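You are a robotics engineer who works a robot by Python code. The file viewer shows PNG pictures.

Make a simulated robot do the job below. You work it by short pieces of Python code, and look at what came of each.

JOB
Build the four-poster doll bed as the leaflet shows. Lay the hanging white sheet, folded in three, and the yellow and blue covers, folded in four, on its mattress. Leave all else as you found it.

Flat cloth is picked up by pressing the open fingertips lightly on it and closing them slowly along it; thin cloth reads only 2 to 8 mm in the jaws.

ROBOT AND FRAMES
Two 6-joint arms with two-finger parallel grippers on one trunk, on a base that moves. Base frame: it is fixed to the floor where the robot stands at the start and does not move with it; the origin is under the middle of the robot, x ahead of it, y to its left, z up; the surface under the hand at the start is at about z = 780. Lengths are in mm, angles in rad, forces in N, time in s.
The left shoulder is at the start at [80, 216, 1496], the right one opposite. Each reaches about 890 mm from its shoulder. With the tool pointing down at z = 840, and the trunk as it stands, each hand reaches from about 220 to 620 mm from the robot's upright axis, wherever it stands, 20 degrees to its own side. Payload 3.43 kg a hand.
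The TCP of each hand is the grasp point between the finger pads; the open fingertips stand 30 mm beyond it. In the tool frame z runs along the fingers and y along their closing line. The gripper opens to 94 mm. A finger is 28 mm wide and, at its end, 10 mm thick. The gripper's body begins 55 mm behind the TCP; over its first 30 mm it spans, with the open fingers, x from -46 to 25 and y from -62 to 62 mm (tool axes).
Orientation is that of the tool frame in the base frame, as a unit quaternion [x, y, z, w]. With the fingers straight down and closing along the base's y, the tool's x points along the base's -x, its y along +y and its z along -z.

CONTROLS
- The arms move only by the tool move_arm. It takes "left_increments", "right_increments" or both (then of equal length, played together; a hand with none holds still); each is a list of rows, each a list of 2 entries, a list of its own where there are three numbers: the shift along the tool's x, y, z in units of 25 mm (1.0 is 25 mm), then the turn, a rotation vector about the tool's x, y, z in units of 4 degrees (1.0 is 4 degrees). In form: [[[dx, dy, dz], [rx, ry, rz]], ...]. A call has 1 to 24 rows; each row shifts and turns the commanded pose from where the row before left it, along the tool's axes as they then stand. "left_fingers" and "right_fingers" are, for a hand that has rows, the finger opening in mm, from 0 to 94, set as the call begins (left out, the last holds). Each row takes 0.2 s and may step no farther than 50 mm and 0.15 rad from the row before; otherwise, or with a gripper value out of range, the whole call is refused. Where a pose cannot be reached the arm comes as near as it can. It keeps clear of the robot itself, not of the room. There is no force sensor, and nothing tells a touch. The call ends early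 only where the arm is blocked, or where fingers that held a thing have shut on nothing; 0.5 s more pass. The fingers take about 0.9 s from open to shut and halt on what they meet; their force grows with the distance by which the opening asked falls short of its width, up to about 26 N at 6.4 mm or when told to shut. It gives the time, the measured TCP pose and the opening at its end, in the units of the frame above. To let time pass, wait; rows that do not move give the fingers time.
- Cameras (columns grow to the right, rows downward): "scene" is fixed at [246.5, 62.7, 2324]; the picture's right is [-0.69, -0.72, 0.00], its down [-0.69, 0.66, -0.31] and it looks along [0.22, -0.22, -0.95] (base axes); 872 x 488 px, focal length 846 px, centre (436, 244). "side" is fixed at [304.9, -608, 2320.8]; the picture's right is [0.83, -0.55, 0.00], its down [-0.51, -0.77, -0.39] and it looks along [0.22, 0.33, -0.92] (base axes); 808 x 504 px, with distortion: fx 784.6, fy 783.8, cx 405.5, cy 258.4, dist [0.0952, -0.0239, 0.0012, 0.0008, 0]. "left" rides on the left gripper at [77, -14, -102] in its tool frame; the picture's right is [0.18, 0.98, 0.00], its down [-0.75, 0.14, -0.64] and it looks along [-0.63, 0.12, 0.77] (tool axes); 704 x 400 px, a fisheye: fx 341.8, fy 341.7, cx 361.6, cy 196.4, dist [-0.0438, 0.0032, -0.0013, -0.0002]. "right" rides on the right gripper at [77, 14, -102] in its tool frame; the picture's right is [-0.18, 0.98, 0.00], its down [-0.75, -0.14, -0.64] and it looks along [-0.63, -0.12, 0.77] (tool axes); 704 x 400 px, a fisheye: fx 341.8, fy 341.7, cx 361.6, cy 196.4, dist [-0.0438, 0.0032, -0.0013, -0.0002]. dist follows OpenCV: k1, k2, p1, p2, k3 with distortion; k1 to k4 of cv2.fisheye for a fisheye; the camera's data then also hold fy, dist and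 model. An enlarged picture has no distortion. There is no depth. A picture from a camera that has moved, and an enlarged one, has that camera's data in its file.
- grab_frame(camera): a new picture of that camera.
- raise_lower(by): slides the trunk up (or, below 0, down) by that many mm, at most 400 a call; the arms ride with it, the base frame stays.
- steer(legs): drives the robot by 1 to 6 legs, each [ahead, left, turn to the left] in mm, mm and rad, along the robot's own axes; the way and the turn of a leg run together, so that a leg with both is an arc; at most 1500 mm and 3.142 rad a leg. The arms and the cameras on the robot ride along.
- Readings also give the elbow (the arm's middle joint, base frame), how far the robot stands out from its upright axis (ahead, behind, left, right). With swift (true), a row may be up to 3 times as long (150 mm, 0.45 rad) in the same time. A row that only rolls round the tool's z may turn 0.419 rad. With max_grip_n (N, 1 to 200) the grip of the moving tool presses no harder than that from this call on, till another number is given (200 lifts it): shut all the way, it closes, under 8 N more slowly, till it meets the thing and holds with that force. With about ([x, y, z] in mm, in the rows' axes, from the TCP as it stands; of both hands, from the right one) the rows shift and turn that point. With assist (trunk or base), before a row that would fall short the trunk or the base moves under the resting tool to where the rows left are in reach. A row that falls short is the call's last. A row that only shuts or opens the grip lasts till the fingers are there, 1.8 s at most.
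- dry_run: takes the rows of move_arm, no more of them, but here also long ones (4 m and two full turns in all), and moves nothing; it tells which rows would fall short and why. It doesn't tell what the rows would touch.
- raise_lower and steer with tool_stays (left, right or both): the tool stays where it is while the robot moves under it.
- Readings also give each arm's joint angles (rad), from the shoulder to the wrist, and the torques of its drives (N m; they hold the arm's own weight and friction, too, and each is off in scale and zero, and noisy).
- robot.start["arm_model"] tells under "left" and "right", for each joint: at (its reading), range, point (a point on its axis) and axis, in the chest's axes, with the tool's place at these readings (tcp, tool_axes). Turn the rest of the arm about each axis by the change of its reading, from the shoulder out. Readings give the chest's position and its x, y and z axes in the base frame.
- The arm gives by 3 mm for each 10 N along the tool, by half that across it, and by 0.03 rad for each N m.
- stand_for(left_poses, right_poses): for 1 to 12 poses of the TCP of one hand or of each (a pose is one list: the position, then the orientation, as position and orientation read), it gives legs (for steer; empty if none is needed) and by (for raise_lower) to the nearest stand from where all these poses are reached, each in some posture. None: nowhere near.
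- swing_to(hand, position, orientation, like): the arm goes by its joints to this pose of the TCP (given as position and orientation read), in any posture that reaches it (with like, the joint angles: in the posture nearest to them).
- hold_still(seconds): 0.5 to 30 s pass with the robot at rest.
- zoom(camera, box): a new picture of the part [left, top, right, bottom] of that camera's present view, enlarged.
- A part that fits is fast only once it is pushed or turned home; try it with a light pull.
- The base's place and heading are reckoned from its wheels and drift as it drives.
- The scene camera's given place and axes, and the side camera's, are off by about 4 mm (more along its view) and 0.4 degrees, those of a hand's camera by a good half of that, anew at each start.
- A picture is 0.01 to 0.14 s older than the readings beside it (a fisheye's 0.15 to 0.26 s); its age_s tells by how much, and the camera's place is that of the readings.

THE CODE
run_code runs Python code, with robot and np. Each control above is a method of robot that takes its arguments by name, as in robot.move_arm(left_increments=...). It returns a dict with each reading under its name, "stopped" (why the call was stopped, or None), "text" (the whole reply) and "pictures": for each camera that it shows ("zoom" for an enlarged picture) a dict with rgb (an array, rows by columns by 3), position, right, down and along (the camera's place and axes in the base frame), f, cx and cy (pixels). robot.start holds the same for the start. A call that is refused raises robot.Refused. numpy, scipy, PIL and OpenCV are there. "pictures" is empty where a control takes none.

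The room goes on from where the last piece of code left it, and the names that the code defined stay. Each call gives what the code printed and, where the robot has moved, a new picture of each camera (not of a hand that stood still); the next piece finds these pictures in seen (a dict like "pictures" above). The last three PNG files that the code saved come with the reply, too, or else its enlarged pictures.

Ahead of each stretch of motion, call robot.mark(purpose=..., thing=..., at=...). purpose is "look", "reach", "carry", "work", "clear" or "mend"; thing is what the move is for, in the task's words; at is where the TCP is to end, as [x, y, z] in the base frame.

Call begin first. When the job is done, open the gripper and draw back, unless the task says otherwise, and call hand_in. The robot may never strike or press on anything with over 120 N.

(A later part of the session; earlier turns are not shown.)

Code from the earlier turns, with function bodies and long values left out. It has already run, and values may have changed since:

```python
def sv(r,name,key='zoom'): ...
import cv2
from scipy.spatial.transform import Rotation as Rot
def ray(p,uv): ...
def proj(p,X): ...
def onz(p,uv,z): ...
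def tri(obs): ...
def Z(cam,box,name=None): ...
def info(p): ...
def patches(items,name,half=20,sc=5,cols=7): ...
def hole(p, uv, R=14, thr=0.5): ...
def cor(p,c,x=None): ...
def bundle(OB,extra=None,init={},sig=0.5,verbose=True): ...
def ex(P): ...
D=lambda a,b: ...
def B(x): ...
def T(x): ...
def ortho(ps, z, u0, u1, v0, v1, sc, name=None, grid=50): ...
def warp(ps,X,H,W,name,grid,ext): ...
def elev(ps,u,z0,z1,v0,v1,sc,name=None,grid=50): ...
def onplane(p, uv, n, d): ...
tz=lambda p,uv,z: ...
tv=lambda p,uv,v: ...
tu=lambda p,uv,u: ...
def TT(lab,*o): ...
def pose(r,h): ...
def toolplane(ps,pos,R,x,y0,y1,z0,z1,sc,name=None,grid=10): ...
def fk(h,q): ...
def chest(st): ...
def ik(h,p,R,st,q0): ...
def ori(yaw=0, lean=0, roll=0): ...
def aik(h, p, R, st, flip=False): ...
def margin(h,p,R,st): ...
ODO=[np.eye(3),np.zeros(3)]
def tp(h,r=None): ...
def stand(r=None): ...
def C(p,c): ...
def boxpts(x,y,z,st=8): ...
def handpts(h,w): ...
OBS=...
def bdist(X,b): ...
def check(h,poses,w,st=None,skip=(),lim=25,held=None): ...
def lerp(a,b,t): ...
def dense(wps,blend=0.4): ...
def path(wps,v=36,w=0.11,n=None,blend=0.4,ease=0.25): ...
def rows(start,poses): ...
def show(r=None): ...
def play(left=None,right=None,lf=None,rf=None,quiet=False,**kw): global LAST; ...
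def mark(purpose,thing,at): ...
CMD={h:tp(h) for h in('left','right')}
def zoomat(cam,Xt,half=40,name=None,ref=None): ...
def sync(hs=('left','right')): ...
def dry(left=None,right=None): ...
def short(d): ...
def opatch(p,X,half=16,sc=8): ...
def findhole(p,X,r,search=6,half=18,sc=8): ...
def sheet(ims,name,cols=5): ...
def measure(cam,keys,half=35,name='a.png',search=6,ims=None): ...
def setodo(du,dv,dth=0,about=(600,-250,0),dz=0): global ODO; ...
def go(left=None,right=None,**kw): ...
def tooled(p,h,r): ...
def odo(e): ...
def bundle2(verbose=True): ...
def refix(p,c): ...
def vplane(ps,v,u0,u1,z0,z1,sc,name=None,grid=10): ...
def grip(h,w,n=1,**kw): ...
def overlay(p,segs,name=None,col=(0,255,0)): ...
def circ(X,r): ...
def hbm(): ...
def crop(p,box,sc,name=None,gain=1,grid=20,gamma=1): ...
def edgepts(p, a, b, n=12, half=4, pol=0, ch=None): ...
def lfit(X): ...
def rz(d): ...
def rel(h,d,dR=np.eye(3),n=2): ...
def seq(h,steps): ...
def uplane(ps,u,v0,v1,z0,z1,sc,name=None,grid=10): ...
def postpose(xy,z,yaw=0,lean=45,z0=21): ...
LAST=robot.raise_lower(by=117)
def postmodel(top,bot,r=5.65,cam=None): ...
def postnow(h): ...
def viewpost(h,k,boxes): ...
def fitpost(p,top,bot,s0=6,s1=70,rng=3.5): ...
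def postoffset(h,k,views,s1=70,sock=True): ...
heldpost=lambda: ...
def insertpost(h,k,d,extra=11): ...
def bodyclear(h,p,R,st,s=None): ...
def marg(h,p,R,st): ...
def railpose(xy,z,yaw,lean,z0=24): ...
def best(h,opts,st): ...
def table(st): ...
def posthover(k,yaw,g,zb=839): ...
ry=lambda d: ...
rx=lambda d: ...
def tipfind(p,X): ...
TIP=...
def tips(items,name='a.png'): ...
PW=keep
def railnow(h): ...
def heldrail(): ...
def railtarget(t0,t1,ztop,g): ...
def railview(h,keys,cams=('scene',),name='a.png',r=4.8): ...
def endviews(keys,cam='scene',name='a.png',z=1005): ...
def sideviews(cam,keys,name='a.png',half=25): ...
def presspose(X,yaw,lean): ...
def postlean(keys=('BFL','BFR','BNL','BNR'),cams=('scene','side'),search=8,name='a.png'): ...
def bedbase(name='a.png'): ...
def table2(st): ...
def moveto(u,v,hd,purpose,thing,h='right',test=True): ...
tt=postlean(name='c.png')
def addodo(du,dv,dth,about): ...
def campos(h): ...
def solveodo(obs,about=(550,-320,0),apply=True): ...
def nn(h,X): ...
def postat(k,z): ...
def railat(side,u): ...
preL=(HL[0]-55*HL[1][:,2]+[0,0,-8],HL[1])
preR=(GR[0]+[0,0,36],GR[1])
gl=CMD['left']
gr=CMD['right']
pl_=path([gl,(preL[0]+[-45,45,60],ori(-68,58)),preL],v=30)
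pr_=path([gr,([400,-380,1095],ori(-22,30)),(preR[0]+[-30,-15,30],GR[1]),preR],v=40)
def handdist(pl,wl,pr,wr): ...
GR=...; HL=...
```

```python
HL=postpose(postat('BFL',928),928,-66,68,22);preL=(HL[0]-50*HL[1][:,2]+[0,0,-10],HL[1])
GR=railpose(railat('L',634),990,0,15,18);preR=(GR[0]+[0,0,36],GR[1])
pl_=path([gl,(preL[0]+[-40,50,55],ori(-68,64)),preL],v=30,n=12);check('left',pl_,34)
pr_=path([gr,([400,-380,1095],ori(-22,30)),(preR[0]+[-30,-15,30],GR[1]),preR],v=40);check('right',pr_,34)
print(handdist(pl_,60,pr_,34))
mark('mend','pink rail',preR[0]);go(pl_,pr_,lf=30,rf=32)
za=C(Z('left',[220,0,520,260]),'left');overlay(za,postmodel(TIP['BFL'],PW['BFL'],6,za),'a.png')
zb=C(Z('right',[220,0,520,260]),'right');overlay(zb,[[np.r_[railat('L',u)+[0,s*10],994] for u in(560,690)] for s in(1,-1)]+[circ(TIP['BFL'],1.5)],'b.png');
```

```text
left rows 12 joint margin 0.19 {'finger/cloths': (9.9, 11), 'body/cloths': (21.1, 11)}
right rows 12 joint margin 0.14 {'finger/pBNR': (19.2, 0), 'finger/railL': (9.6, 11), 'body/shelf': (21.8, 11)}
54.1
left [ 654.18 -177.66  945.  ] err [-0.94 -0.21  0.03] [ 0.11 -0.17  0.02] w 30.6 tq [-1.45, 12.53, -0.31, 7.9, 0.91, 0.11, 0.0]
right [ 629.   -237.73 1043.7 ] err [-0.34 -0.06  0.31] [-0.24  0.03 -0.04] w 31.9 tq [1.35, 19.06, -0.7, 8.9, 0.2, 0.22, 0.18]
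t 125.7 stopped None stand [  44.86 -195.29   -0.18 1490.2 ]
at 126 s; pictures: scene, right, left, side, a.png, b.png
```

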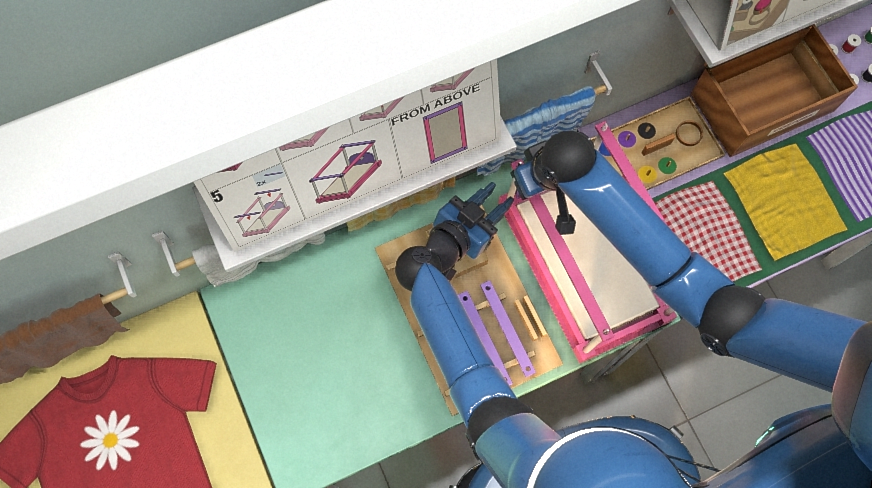

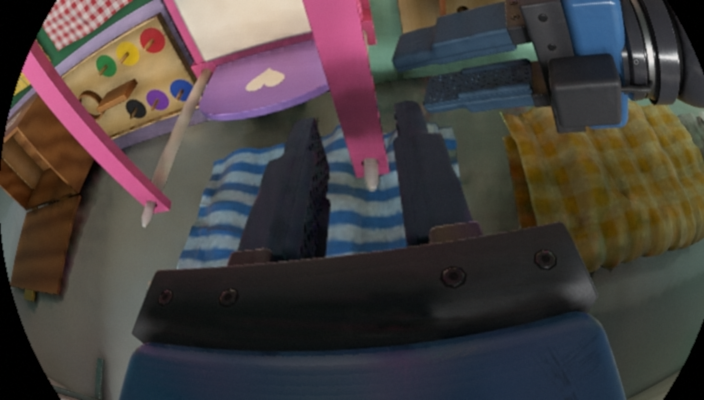

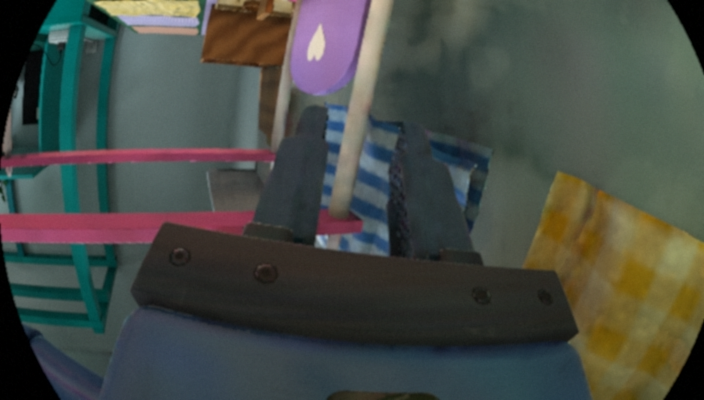

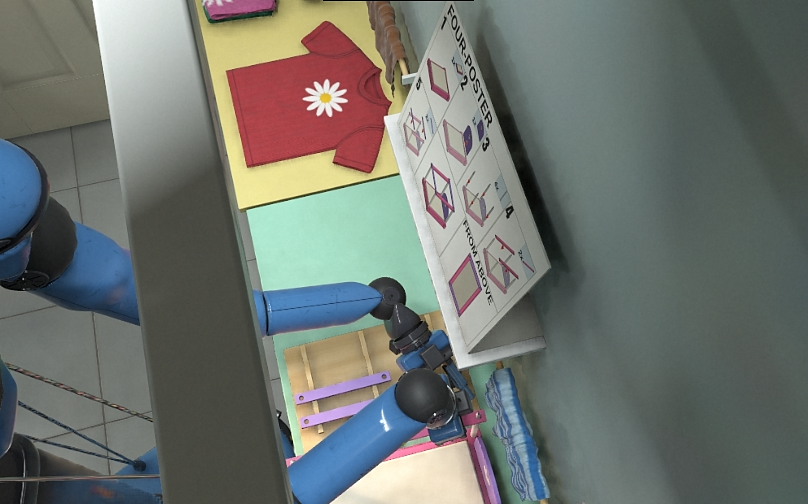

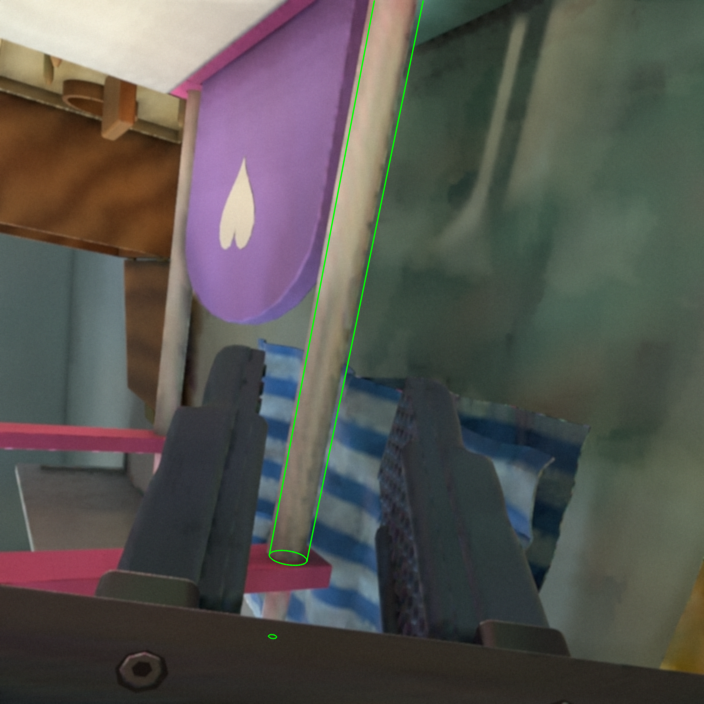

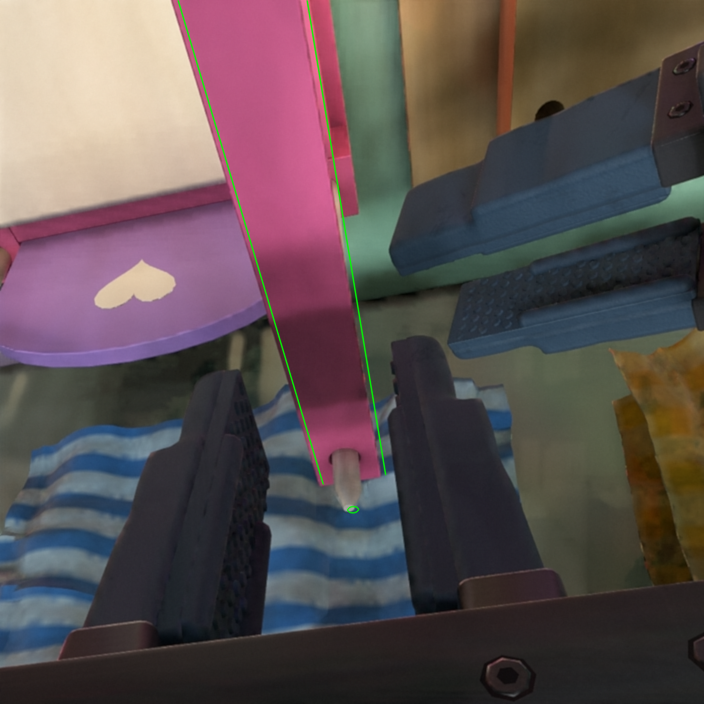

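```python
sync()
GR=(GR[0]+[0,-1.3,0],GR[1]);HL=(HL[0]+[-0.4,0,0],HL[1])
mark('mend','pink rail',GR[0])
go(path([CMD['left'],HL],v=18,n=5),path([CMD['right'],GR],v=18,n=5),quiet=True)
play([CMD['left']],[CMD['right']],lf=0,rf=0)
def railgap(cam,k,name='a.png',half=70): sideviews(cam,[k],name,half)
go(None,seq('right',[([0,0,7],3)]))
Z('left',[250,150,450,300],'a.png');Z('right',[300,130,450,280],'b.png');
```

```text
left [ 673.87 -220.35  935.8 ] err [ 0.3  -0.54 -0.44] [ 0.13 -0.53 -0.04] w 10.6 tq [-0.22, 13.61, -0.17, 8.51, 1.1, -0.03, 0.39]
right [ 629.45 -238.42 1008.3 ] err [0.11 0.56 0.91] [ 0.36  0.02 -0.07] w 18.8 tq [2.17, 17.74, -0.71, 8.15, -0.31, -0.23, 0.22]
t 128.5 stopped None stand [  45.15 -195.19   -0.18 1490.2 ]
left [ 674.12 -220.15  936.4 ] err [ 0.55 -0.34  0.16] [ 0.19 -0.21  0.07] w 10.6 tq [0.41, 14.35, -0.19, 7.8, 1.13, 0.1, 0.25]
right [ 629.39 -238.55 1013.  ] err [ 0.05  0.43 -1.39] [ 0.29 -0.34  0.03] w 18.8 tq [1.91, 19.59, -0.63, 9.06, -0.29, -0.59, 0.27]
t 129.5 stopped None stand [  45.5  -195.28   -0.18 1490.1 ]
at 129 s; pictures: scene, right, left, side, a.png, b.png
```

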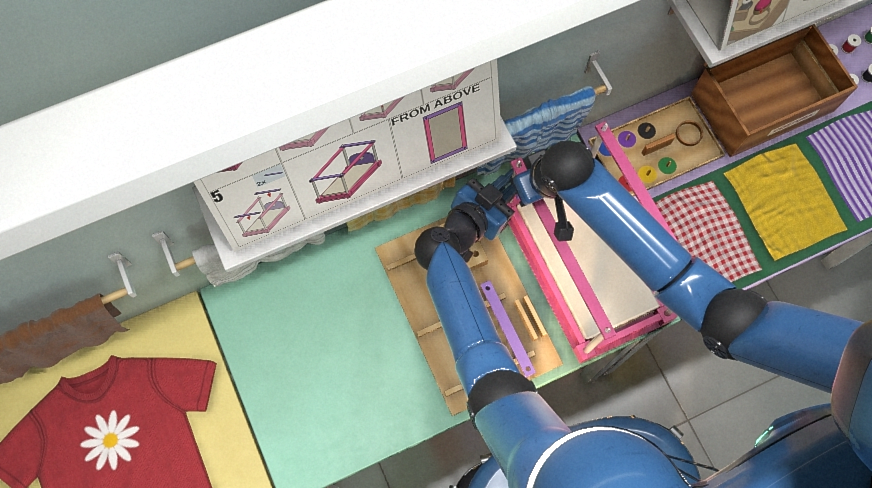

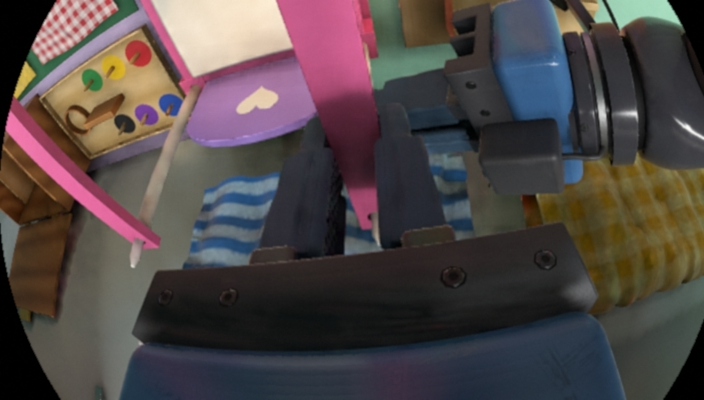

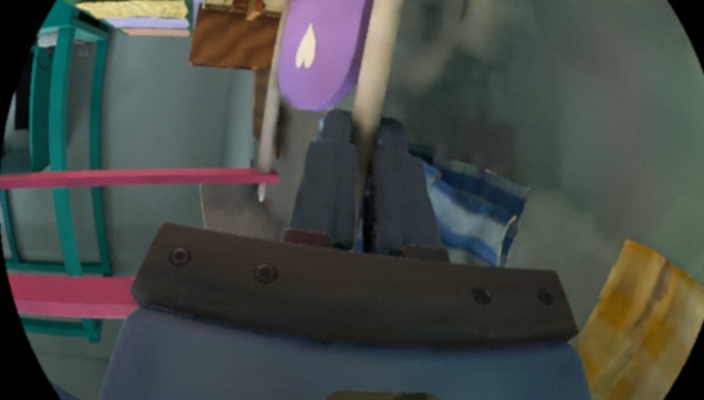

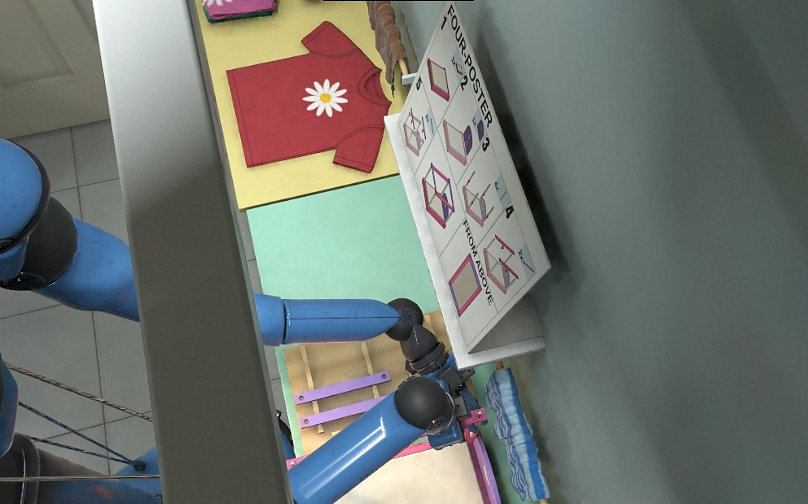

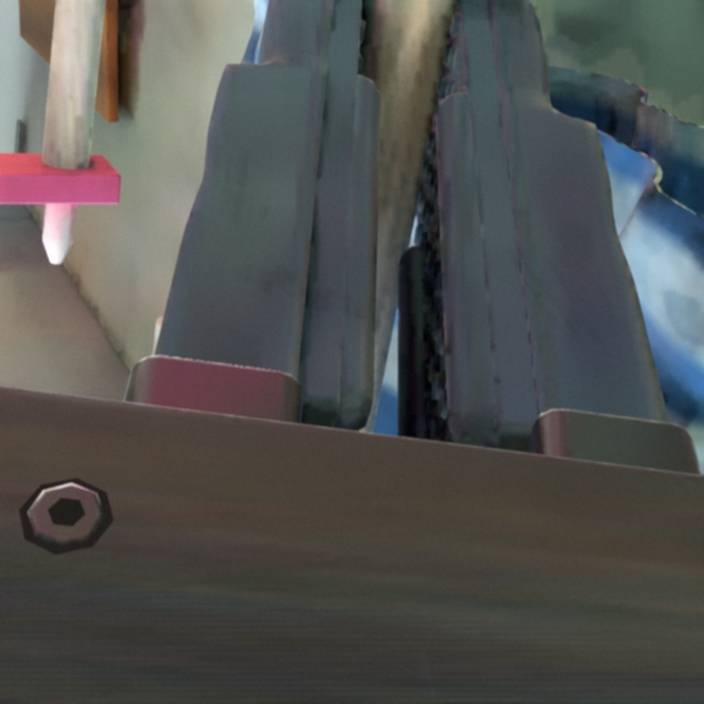

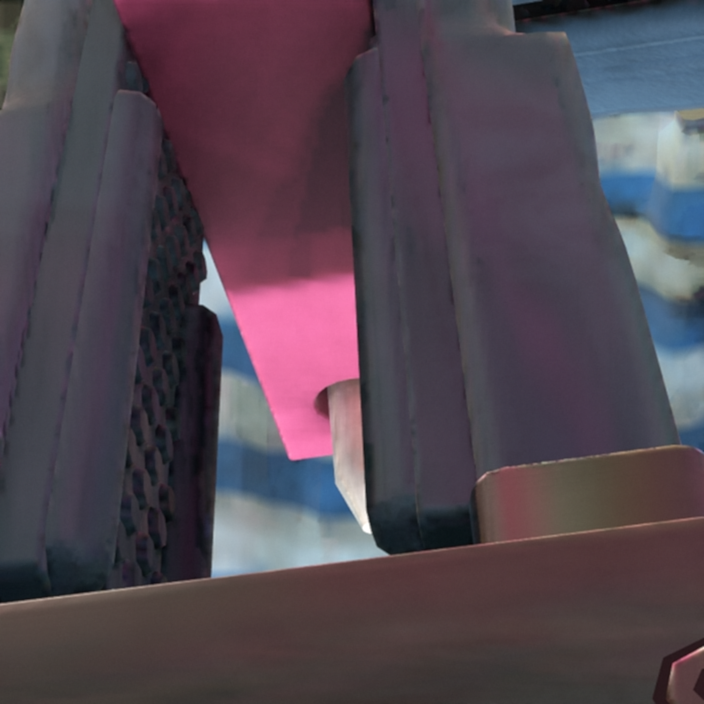

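```python
sideviews('right',['BFL'],'a.png',half=50)
postlean(['BFL','BNL'],name='b.png')
sideviews('left',['BNL'],'c.png',half=70)
```

```text
BFL depression 32.5
scene BFL [ 682.11 -237.04] score 86
side BFL [ 682.02 -236.88] score 81
scene BNL [ 364.98 -237.76] score 78
side BNL [ 364.98 -237.59] score 78
BNL depression -18.2
at 129 s; pictures: a.png, b.png, c.png
```

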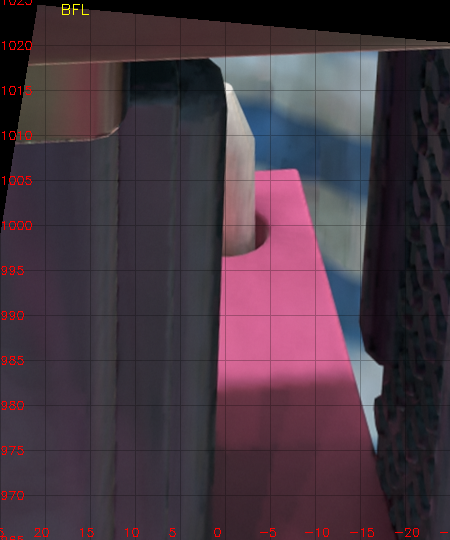

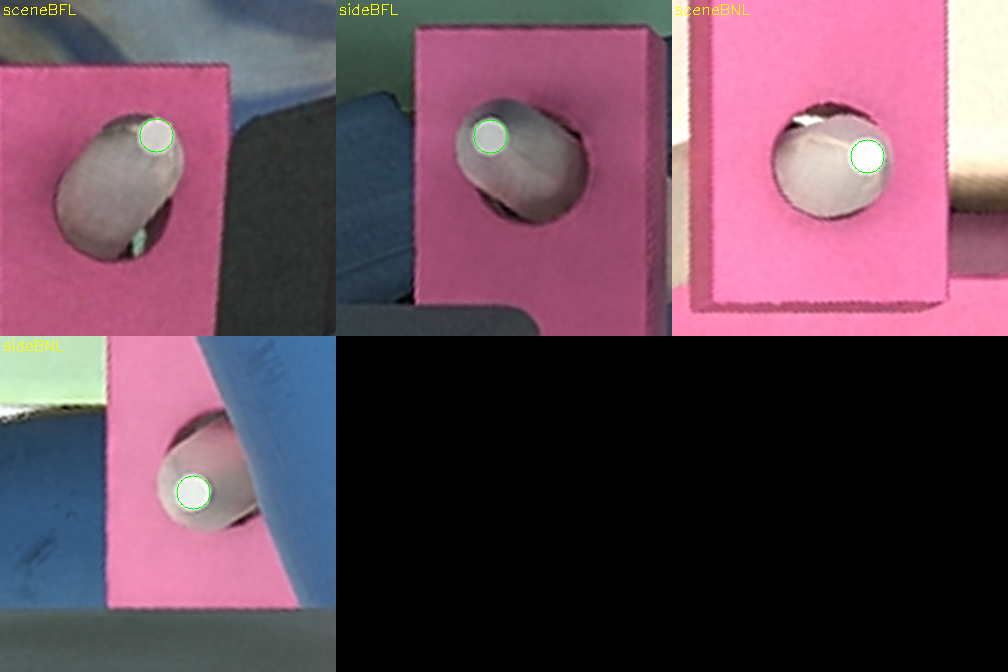

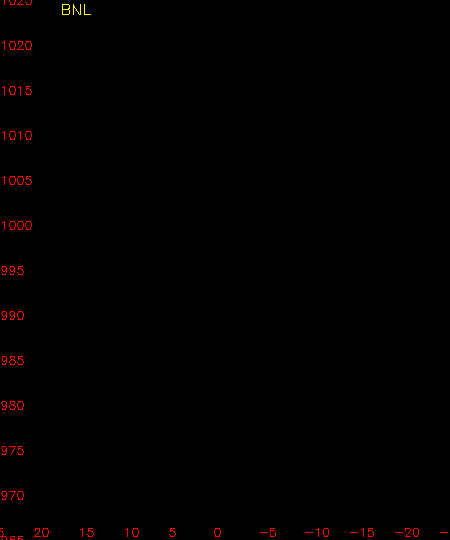

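```python
def pinkedge(p,X,side,du):
    im=opatch(p,np.r_[X[0]+du,X[1],1000],20,10).astype(np.float32)[180:220].mean(0)
    s=(im[:,0]-im[:,1])/(im.sum(1)+1);g=np.gradient(cv2.GaussianBlur(s[None],(0,0),2)[0])
    xs=np.arange(400);v=X[1]+20-xs/10
    m=(np.abs(v-(X[1]+side*9.6))<6.5);i=np.argmax(np.where(m,g*side,-9));return v[i]
def endheight(k,du=None):
    du=du if du is not None else (8.5 if k[1]=='F' else -8.5)
    a=C(zoomat('scene',TIP[k],41),'scene');b=C(zoomat('side',TIP[k],41),'side')
    r_=pinkedge(a,TIP[k],-1,du+(0.3*0));l_=pinkedge(b,TIP[k],1,du)
    ta=(TIP[k][1]-T(a['position'])[1])/(T(a['position'])[2]-1000);tb=(TIP[k][1]-T(b['position'])[1])/(T(b['position'])[2]-1000)
    z=1000+((l_-r_)-19.3)/(tb-ta);print(k,'edges',round(l_,2),round(r_,2),'top z %.1f'%z,'above seat %.1f'%(z-993.7));return z
TIP['BFL'][:2]=(682.05,-237);TIP['BNL'][:2]=(365,-237.7)
endheight('BFL');endheight('BNL')
go(seq('left',[([2.8,-0.5,0],3)]),seq('right',[([5,-0.6,0],3,ry(-0.8))]))
tt=postlean(['BFL','BNL'],name='b.png')
for k in('BFL','BNL'): TIP[k]=tt['scene',k];endheight(k)
```

```text
BFL edges -227.9 -247.2 top z 1000.0 above seat 6.3
BNL edges -227.7 -248.7 top z 1003.7 above seat 10.0
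left [ 676.7  -220.84  936.1 ] err [ 0.32 -0.53 -0.14] [ 0.09  0.04 -0.11] w 10.6 tq [0.38, 14.98, -0.23, 8.48, 1.22, 0.07, 0.07]
right [ 632.63 -239.32 1014.2 ] err [-1.71  0.26 -0.19] [0.27 0.57 0.03] w 18.8 tq [3.9, 21.79, -0.81, 9.32, -0.88, 0.65, 0.18]
t 130.3 stopped None stand [  44.71 -195.45   -0.18 1490.2 ]
scene BFL [ 685.13 -237.5 ] score 87
side BFL [ 684.97 -237.42] score 77
scene BNL [ 368.25 -238.95] score 92
side BNL [ 368.  -238.7] score 82
BFL edges -228.3 -247.9 top z 1000.6 above seat 6.9
BNL edges -228.15 -250.65 top z 1006.9 above seat 13.2
at 130 s; pictures: scene, side, b.png
```

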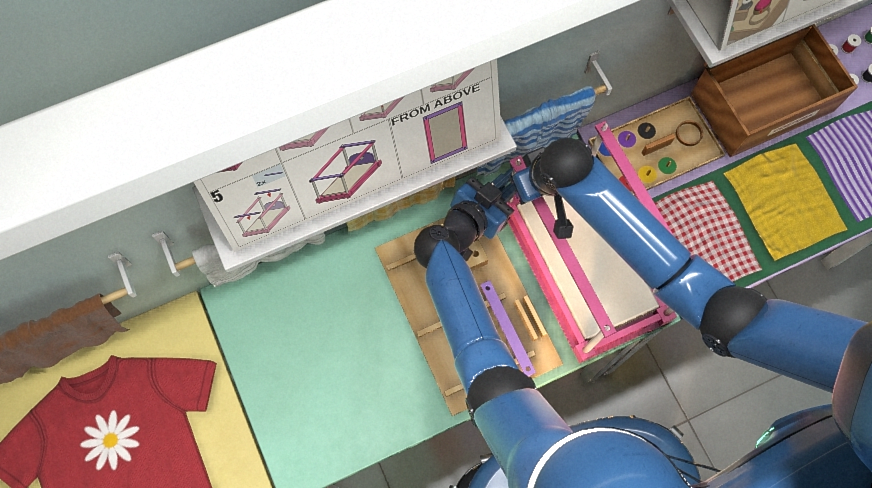

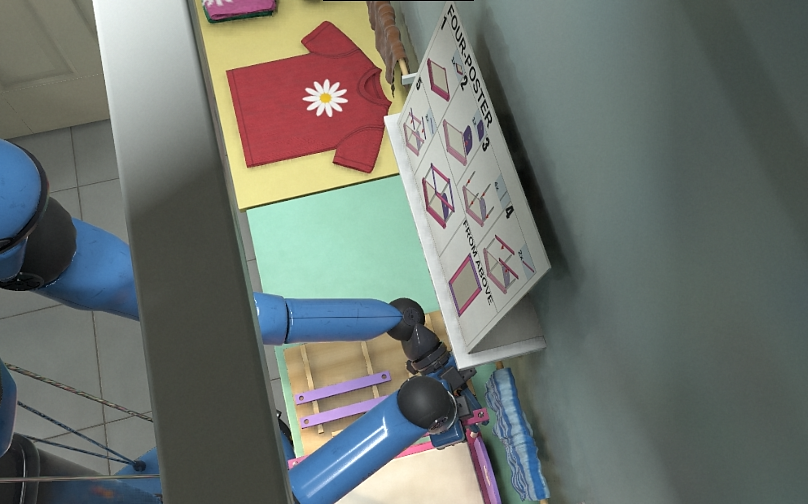

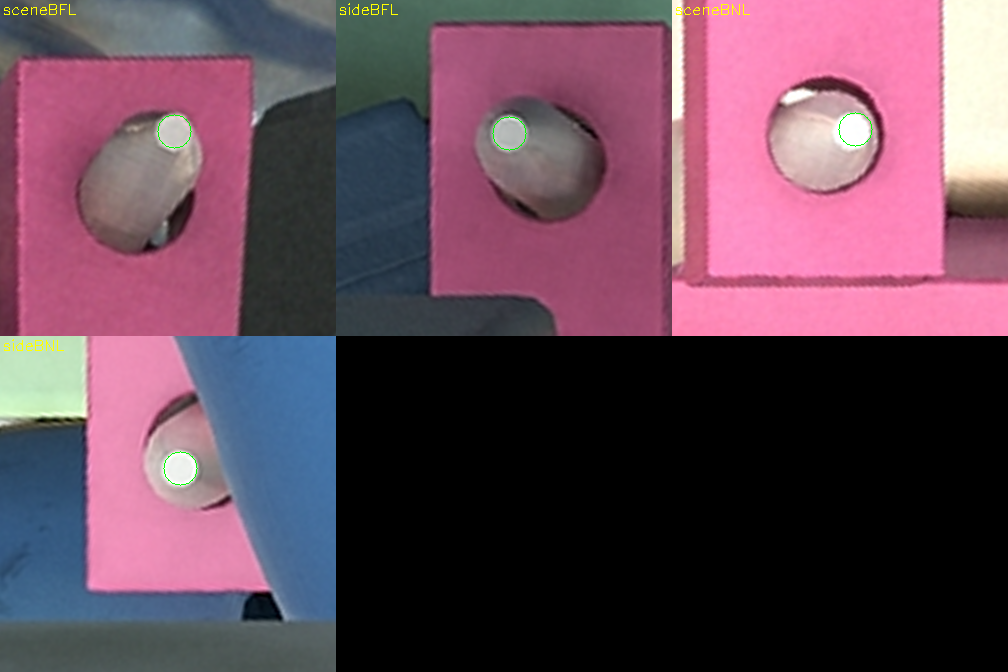

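```python
import inspect
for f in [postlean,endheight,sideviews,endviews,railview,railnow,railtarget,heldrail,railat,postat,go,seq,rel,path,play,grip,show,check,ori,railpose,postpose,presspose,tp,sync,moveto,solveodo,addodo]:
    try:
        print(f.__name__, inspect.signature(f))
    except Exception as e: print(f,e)
print(CMD)
print(tp('left'),tp('right'))
print(TIP,PW)
a=robot.grab_frame(camera='scene');b=robot.grab_frame(camera='side')
from PIL import Image
Image.fromarray(np.vstack([a['pictures']['scene']['rgb'][:,:808],b['pictures']['side']['rgb']])).save('both.png')
l=robot.grab_frame(camera='left');r=robot.grab_frame(camera='right')
Image.fromarray(np.vstack([l['pictures']['left']['rgb'],r['pictures']['right']['rgb']])).save('hands.png')
```

```text
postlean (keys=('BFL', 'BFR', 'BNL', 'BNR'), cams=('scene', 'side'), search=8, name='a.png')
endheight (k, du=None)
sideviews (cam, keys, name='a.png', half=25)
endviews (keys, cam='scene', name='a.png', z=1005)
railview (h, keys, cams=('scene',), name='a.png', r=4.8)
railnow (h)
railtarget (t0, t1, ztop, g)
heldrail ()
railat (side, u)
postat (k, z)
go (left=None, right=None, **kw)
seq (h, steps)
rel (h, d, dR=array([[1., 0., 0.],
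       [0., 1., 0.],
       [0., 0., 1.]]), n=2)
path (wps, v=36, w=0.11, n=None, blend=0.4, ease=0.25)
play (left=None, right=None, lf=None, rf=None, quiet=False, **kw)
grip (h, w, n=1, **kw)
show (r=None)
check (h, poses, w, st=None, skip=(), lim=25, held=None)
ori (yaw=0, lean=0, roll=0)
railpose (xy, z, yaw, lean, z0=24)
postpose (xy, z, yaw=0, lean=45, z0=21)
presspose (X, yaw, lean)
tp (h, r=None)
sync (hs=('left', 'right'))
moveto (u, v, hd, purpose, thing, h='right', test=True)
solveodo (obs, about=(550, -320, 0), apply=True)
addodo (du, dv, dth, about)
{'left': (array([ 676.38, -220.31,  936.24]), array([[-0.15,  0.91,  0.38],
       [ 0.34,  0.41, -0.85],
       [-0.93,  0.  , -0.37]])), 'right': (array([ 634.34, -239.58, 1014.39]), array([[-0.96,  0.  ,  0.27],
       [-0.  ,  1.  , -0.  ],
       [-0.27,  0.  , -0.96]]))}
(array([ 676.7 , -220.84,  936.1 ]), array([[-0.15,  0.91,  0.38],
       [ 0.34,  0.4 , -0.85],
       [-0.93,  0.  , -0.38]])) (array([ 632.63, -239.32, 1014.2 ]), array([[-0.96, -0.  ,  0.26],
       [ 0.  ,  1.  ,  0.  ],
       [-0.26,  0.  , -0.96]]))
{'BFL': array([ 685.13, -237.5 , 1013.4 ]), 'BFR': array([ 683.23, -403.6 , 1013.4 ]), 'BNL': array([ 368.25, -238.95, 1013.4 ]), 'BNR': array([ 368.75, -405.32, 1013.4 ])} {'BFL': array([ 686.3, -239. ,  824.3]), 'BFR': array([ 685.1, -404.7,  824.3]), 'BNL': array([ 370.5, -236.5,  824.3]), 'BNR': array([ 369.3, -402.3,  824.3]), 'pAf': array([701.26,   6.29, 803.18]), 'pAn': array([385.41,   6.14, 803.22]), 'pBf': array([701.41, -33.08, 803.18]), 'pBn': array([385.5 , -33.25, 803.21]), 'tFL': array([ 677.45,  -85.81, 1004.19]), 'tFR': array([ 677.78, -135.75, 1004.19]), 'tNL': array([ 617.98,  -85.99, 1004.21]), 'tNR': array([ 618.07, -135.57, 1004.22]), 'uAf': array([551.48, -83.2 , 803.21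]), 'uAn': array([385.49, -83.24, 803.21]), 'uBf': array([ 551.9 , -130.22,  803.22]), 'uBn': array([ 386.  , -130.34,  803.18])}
at 130 s; pictures: both.png, hands.png
```

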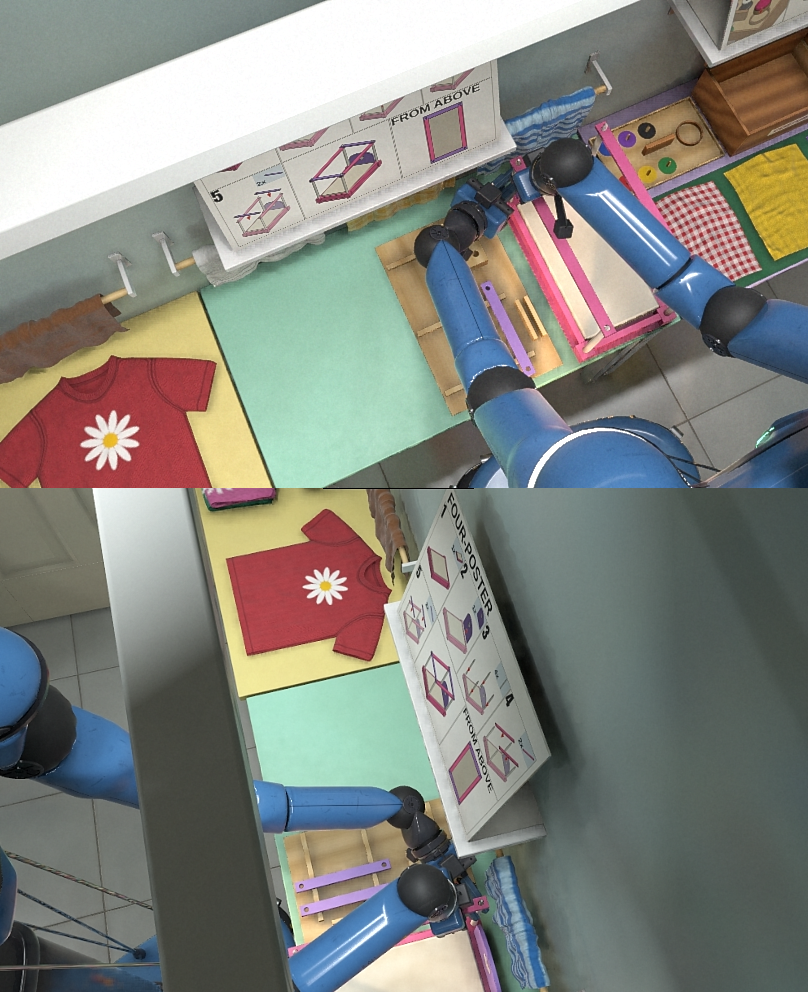

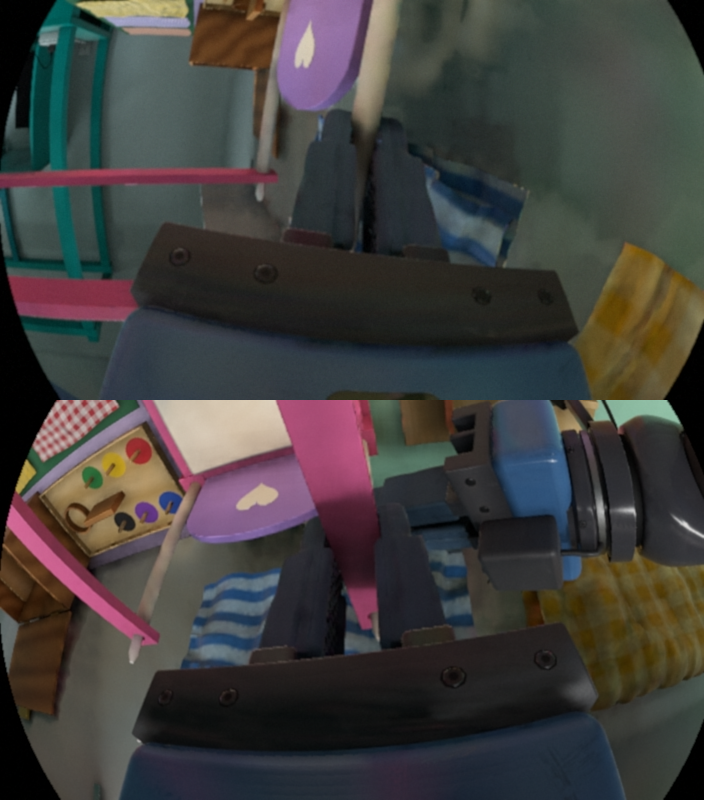

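```python
d=postlean(('BFL','BNL'))
print(d)
print(endheight('BFL'));print(endheight('BNL'))
show()
print(LAST.keys())
print(LAST['text'])
```

```text
scene BFL [ 685.13 -237.5 ] score 79
side BFL [ 685.05 -237.42] score 76
scene BNL [ 368.17 -238.95] score 92
side BNL [ 367.92 -238.62] score 83
{('scene', 'BFL'): array([ 685.13, -237.5 , 1013.4 ]), ('side', 'BFL'): array([ 685.05, -237.42, 1013.4 ]), ('scene', 'BNL'): array([ 368.17, -238.95, 1013.4 ]), ('side', 'BNL'): array([ 367.92, -238.62, 1013.4 ])}
BFL edges -228.2 -247.9 top z 1000.9 above seat 7.2
1000.8629447902296
BNL edges -228.15 -250.65 top z 1006.9 above seat 13.2
1006.9035703523011
left [ 676.7  -220.84  936.1 ] err [ 0.32 -0.53 -0.14] [ 0.09  0.04 -0.11] w 10.6 tq [0.38, 14.98, -0.23, 8.48, 1.22, 0.07, 0.07]
right [ 632.63 -239.32 1014.2 ] err [-1.71  0.26 -0.19] [0.27 0.57 0.03] w 18.8 tq [3.9, 21.79, -0.81, 9.32, -0.88, 0.65, 0.18]
t 130.3 stopped None stand [  44.71 -195.45   -0.18 1490.2 ]
dict_keys(['stopped', 'text', 't', 'left_position', 'left_orientation', 'left_gripper_width', 'left_joint angles', 'left_joint torques', 'left_elbow', 'right_position', 'right_orientation', 'right_gripper_width', 'right_joint angles', 'right_joint torques', 'right_elbow', "left joints allow a turn about the tool's z of", "right joints allow a turn about the tool's z of", 'trunk travel left (down, up)', 'robot x, y, heading', 'stands out', 'chest position', 'chest axes', 'pictures'])
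t: 130.3
left_position: [567.5, -431.2, 936.1]
left_orientation: [0.563, 0.609, -0.379, 0.41]
left_gripper_width: 10.6
left_joint angles: [0.066, 0.346, 0.0, 0.859, 1.346, -0.962, -1.761]
left_joint torques: [0.38, 14.98, -0.23, 8.48, 1.22, 0.07, 0.07]
left_elbow: [297.0, -118.0, 1162.0]
right_position: [519.8, -434.0, 1014.2]
right_orientation: [0.167, 0.977, -0.02, 0.131]
right_gripper_width: 18.8
right_joint angles: [-0.532, 0.504, 0.0, 1.25, -0.087, -1.503, 0.347]
right_joint torques: [3.9, 21.79, -0.81, 9.32, -0.88, 0.65, 0.18]
right_elbow: [149.0, -421.0, 1191.0]
left joints allow a turn about the tool's z of: [1.222, -4.712]
right joints allow a turn about the tool's z of: [2.618, -3.316]
trunk travel left (down, up): [-822.0, 18.0]
robot x, y, heading: [-16.9, -195.8, -0.519]
stands out: [660.0, 390.0, 380.0, 350.0]
chest position: [-20.2, -197.4, 1490.2]
chest axes: [[0.8686, -0.4956, -0.0003], [0.4956, 0.8686, -0.0001], [0.0003, -0.0001, 1.0]]
at 130 s; pictures: a.png
```

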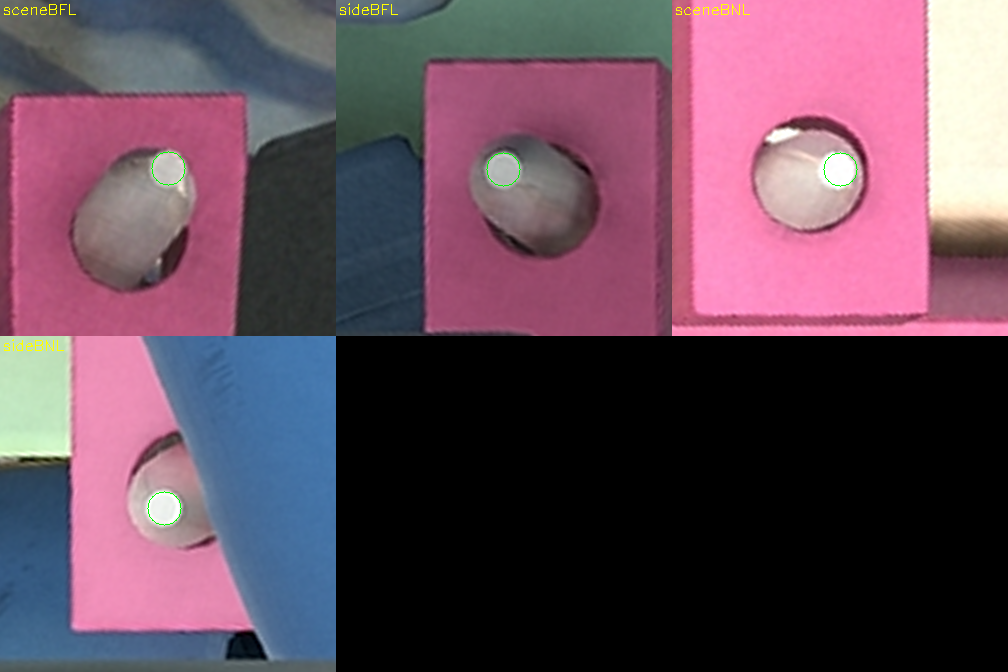

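```python
mark('mend','long pink rail',[634,-239.6,1020])
go(right=seq('right',[([0,0,5.2],3,ry(-0.6))]))
d=postlean(('BFL','BNL'),cams=('scene',))
endheight('BFL');endheight('BNL')
```

```text
left [ 677.46 -220.89  936.2 ] err [ 1.08 -0.58 -0.04] [0.12 0.27 0.05] w 10.6 tq [0.33, 14.24, -0.45, 8.17, 1.08, -0.25, -0.02]
right [ 634.25 -239.7  1019.4 ] err [-0.09 -0.12 -0.19] [0.33 0.02 0.14] w 18.8 tq [1.9, 20.04, -0.79, 9.47, -0.25, 0.26, 0.19]
t 131.2 stopped None stand [  45.47 -195.5    -0.18 1490.2 ]
scene BFL [ 686.88 -238.17] score 76
scene BNL [ 370.33 -240.28] score 97
BFL edges -227.7 -250.3 top z 1007.1 above seat 13.4
BNL edges -229.45 -251.95 top z 1006.9 above seat 13.2
at 131 s; pictures: scene, right, side, a.png
```

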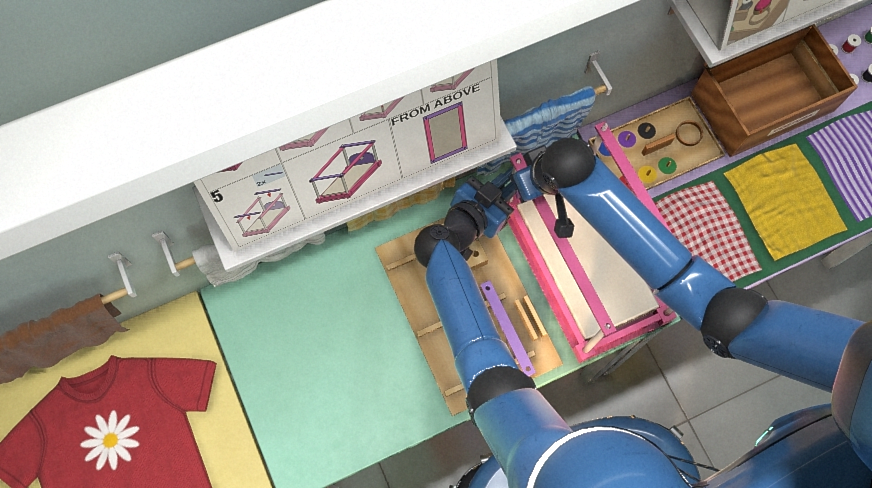

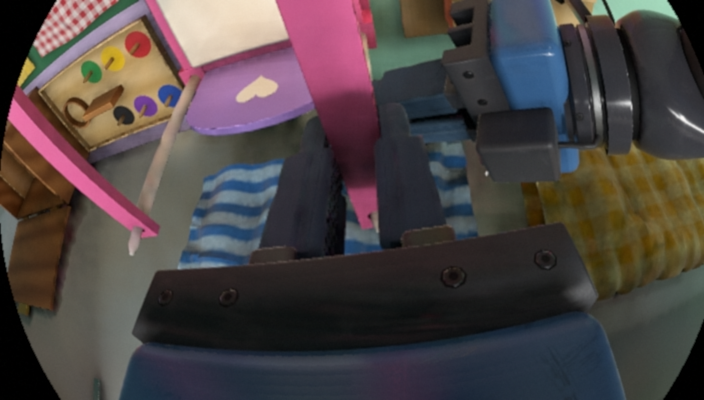

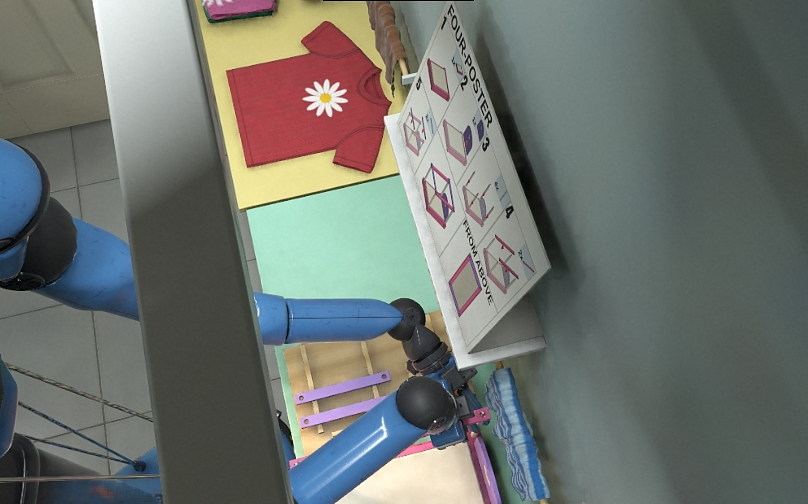

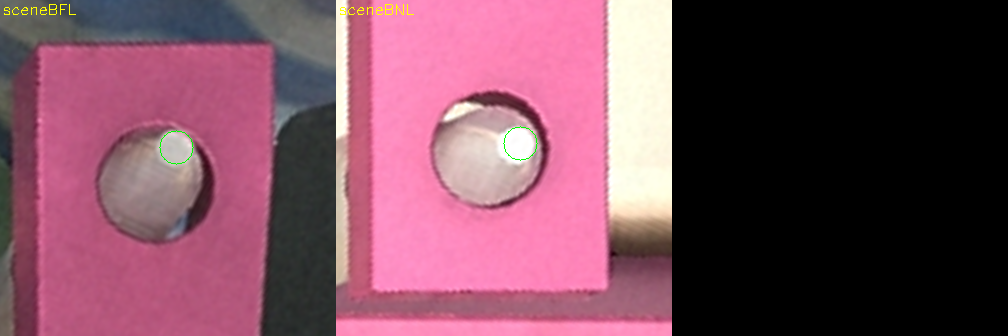

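```python
mark('mend','long pink rail',[634,-239.6,1006])
go(right=seq('right',[([0,0,-7.5],4,ry(-0.1))]))
d=postlean(('BFL','BNL'),cams=('scene',))
endheight('BFL');endheight('BNL')
```

```text
left [ 676.73 -220.93  936.1 ] err [ 0.35 -0.62 -0.14] [ 0.14 -0.09 -0.02] w 10.6 tq [-0.27, 14.53, -0.14, 8.38, 0.98, -0.28, 0.19]
right [ 633.94 -239.71 1013.3 ] err [-0.41 -0.13  1.21] [0.35 0.71 0.16] w 18.8 tq [1.88, 19.38, -0.79, 8.34, -0.27, 0.55, 0.21]
t 132.3 stopped None stand [  44.93 -195.47   -0.18 1490.2 ]
scene BFL [ 685.47 -237.83] score 88
scene BNL [ 370.75 -240.28] score 87
BFL edges -228.7 -248.1 top z 1000.2 above seat 6.5
BNL edges -229.45 -251.75 top z 1006.5 above seat 12.8
at 132 s; pictures: scene, right, side, a.png
```

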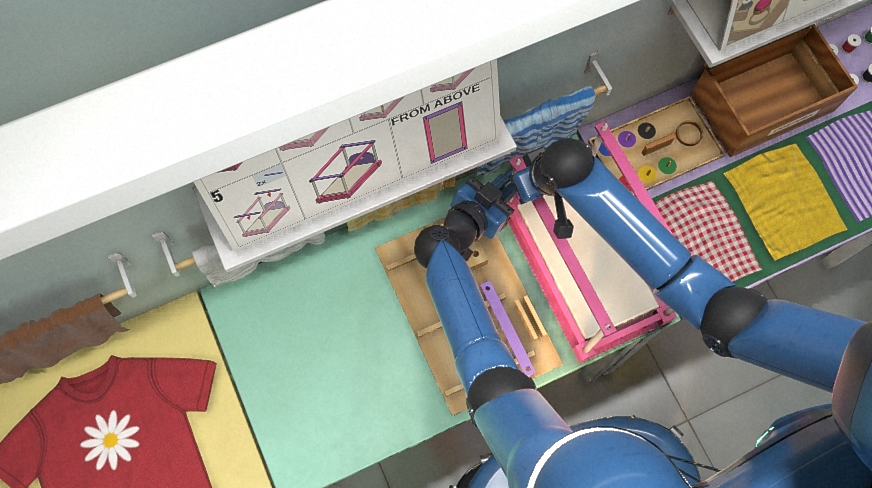

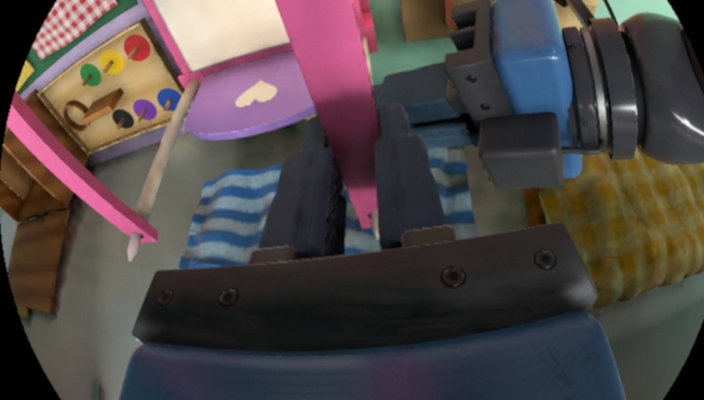

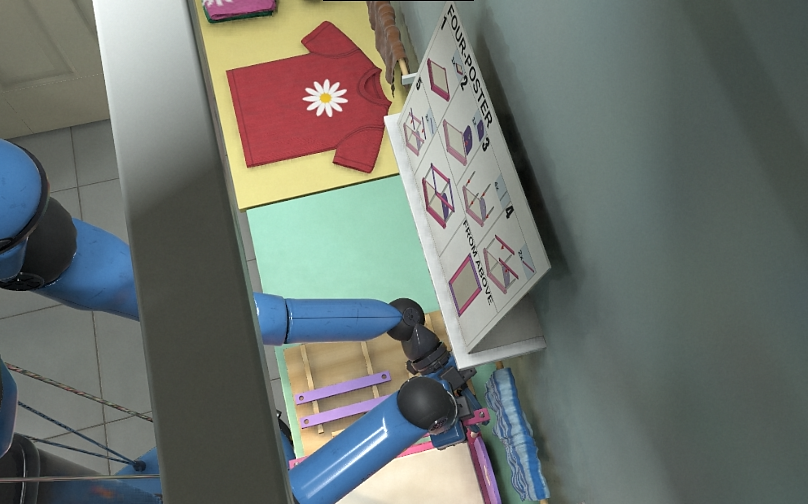

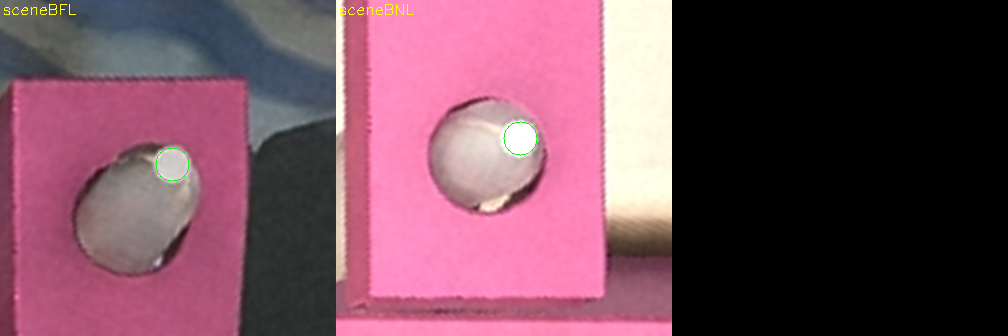

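```python
sync(('left',))
p0,R0_=CMD['left']
w1=(p0-48*R0_[:,2]+np.array([-8,0,0]),R0_)
X=np.array([393,-240.2,1006.5])
pp=presspose(X+[0,0,6],-90,38)
w2=(np.array([560,-150,1015.]),ori(-78,52))
w3=(pp[0]+[15,25,25],pp[1])
P=path([CMD['left'],w1,w2,w3,pp],v=36)
check('left',P,28,skip=('pBFL',))
print(len(P),handdist(P,28,[CMD['right']],19),short(dry(left=P)))
for p,R in P: print(p)
```

```text
left rows 13 joint margin 0.28 {'finger/hb': (20.6, 0), 'finger/cloths': (-3.1, 0), 'body/cloths': (5.4, 0), 'finger/railL': (9.6, 12), 'finger/pBNL': (-0.7, 12)}
13 19.1 every row is in reach
[ 670.89 -211.85  940.14]
[ 660.65 -195.94  947.22]
[ 642.06 -178.27  959.89]
[ 614.31 -168.17  978.53]
[ 585.94 -159.27  997.32]
[ 555.29 -157.07 1014.35]
[ 523.61 -163.84 1027.95]
[ 492.34 -175.62 1039.13]
[ 461.07 -187.46 1050.29]
[ 430.08 -199.19 1061.34]
[ 406.08 -212.22 1063.72]
[ 397.39 -225.23 1051.54]
[ 393.   -232.55 1044.22]
at 132 s; pictures: scene, side
```

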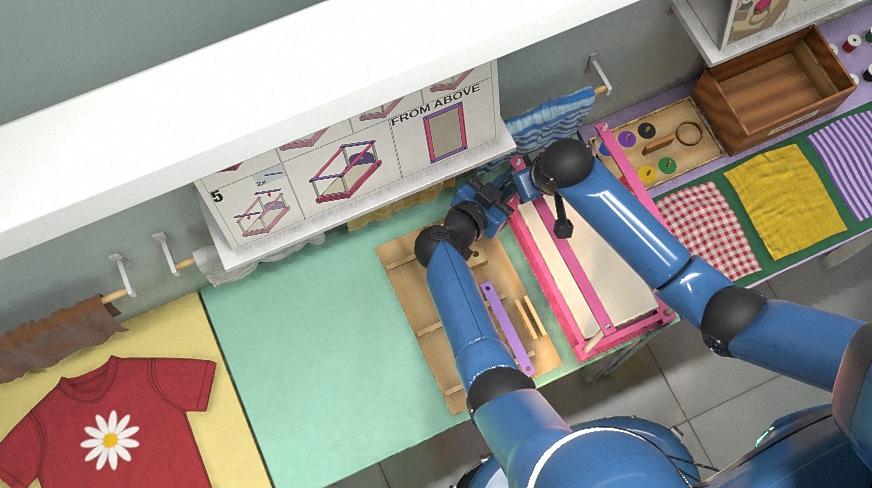

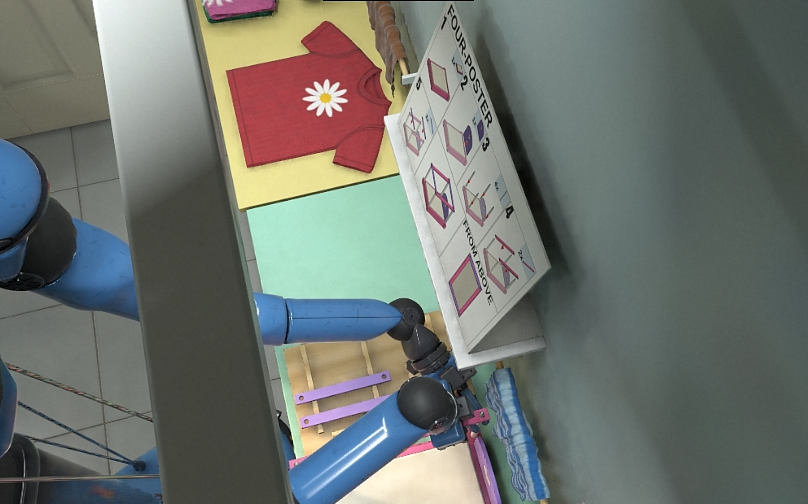

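```python
mark('mend','long pink rail',pp[0])
grip('left',26,quiet=True)
go(left=P[:4],quiet=True)
go(left=P[4:],lf=0)
d=postlean(('BFL','BNL'),cams=('scene',))
```

```text
left [ 393.92 -232.18 1046.  ] err [0.92 0.38 1.78] [-0.35 -0.02  0.01] w 0.0 tq [-0.89, 3.73, -0.26, 8.52, 0.56, 0.52, -0.02]
right [ 633.34 -239.81 1013.  ] err [-1.   -0.23  0.91] [0.3  0.34 0.13] w 18.8 tq [1.16, 19.8, -0.77, 9.33, -0.04, 0.63, 0.21]
t 137.4 stopped None stand [  44.36 -195.36   -0.18 1490.2 ]
scene BFL [ 685.05 -238.58] score 80
scene BNL [ 361.17 -236.12] score 31
at 137 s; pictures: scene, left, side, a.png
```

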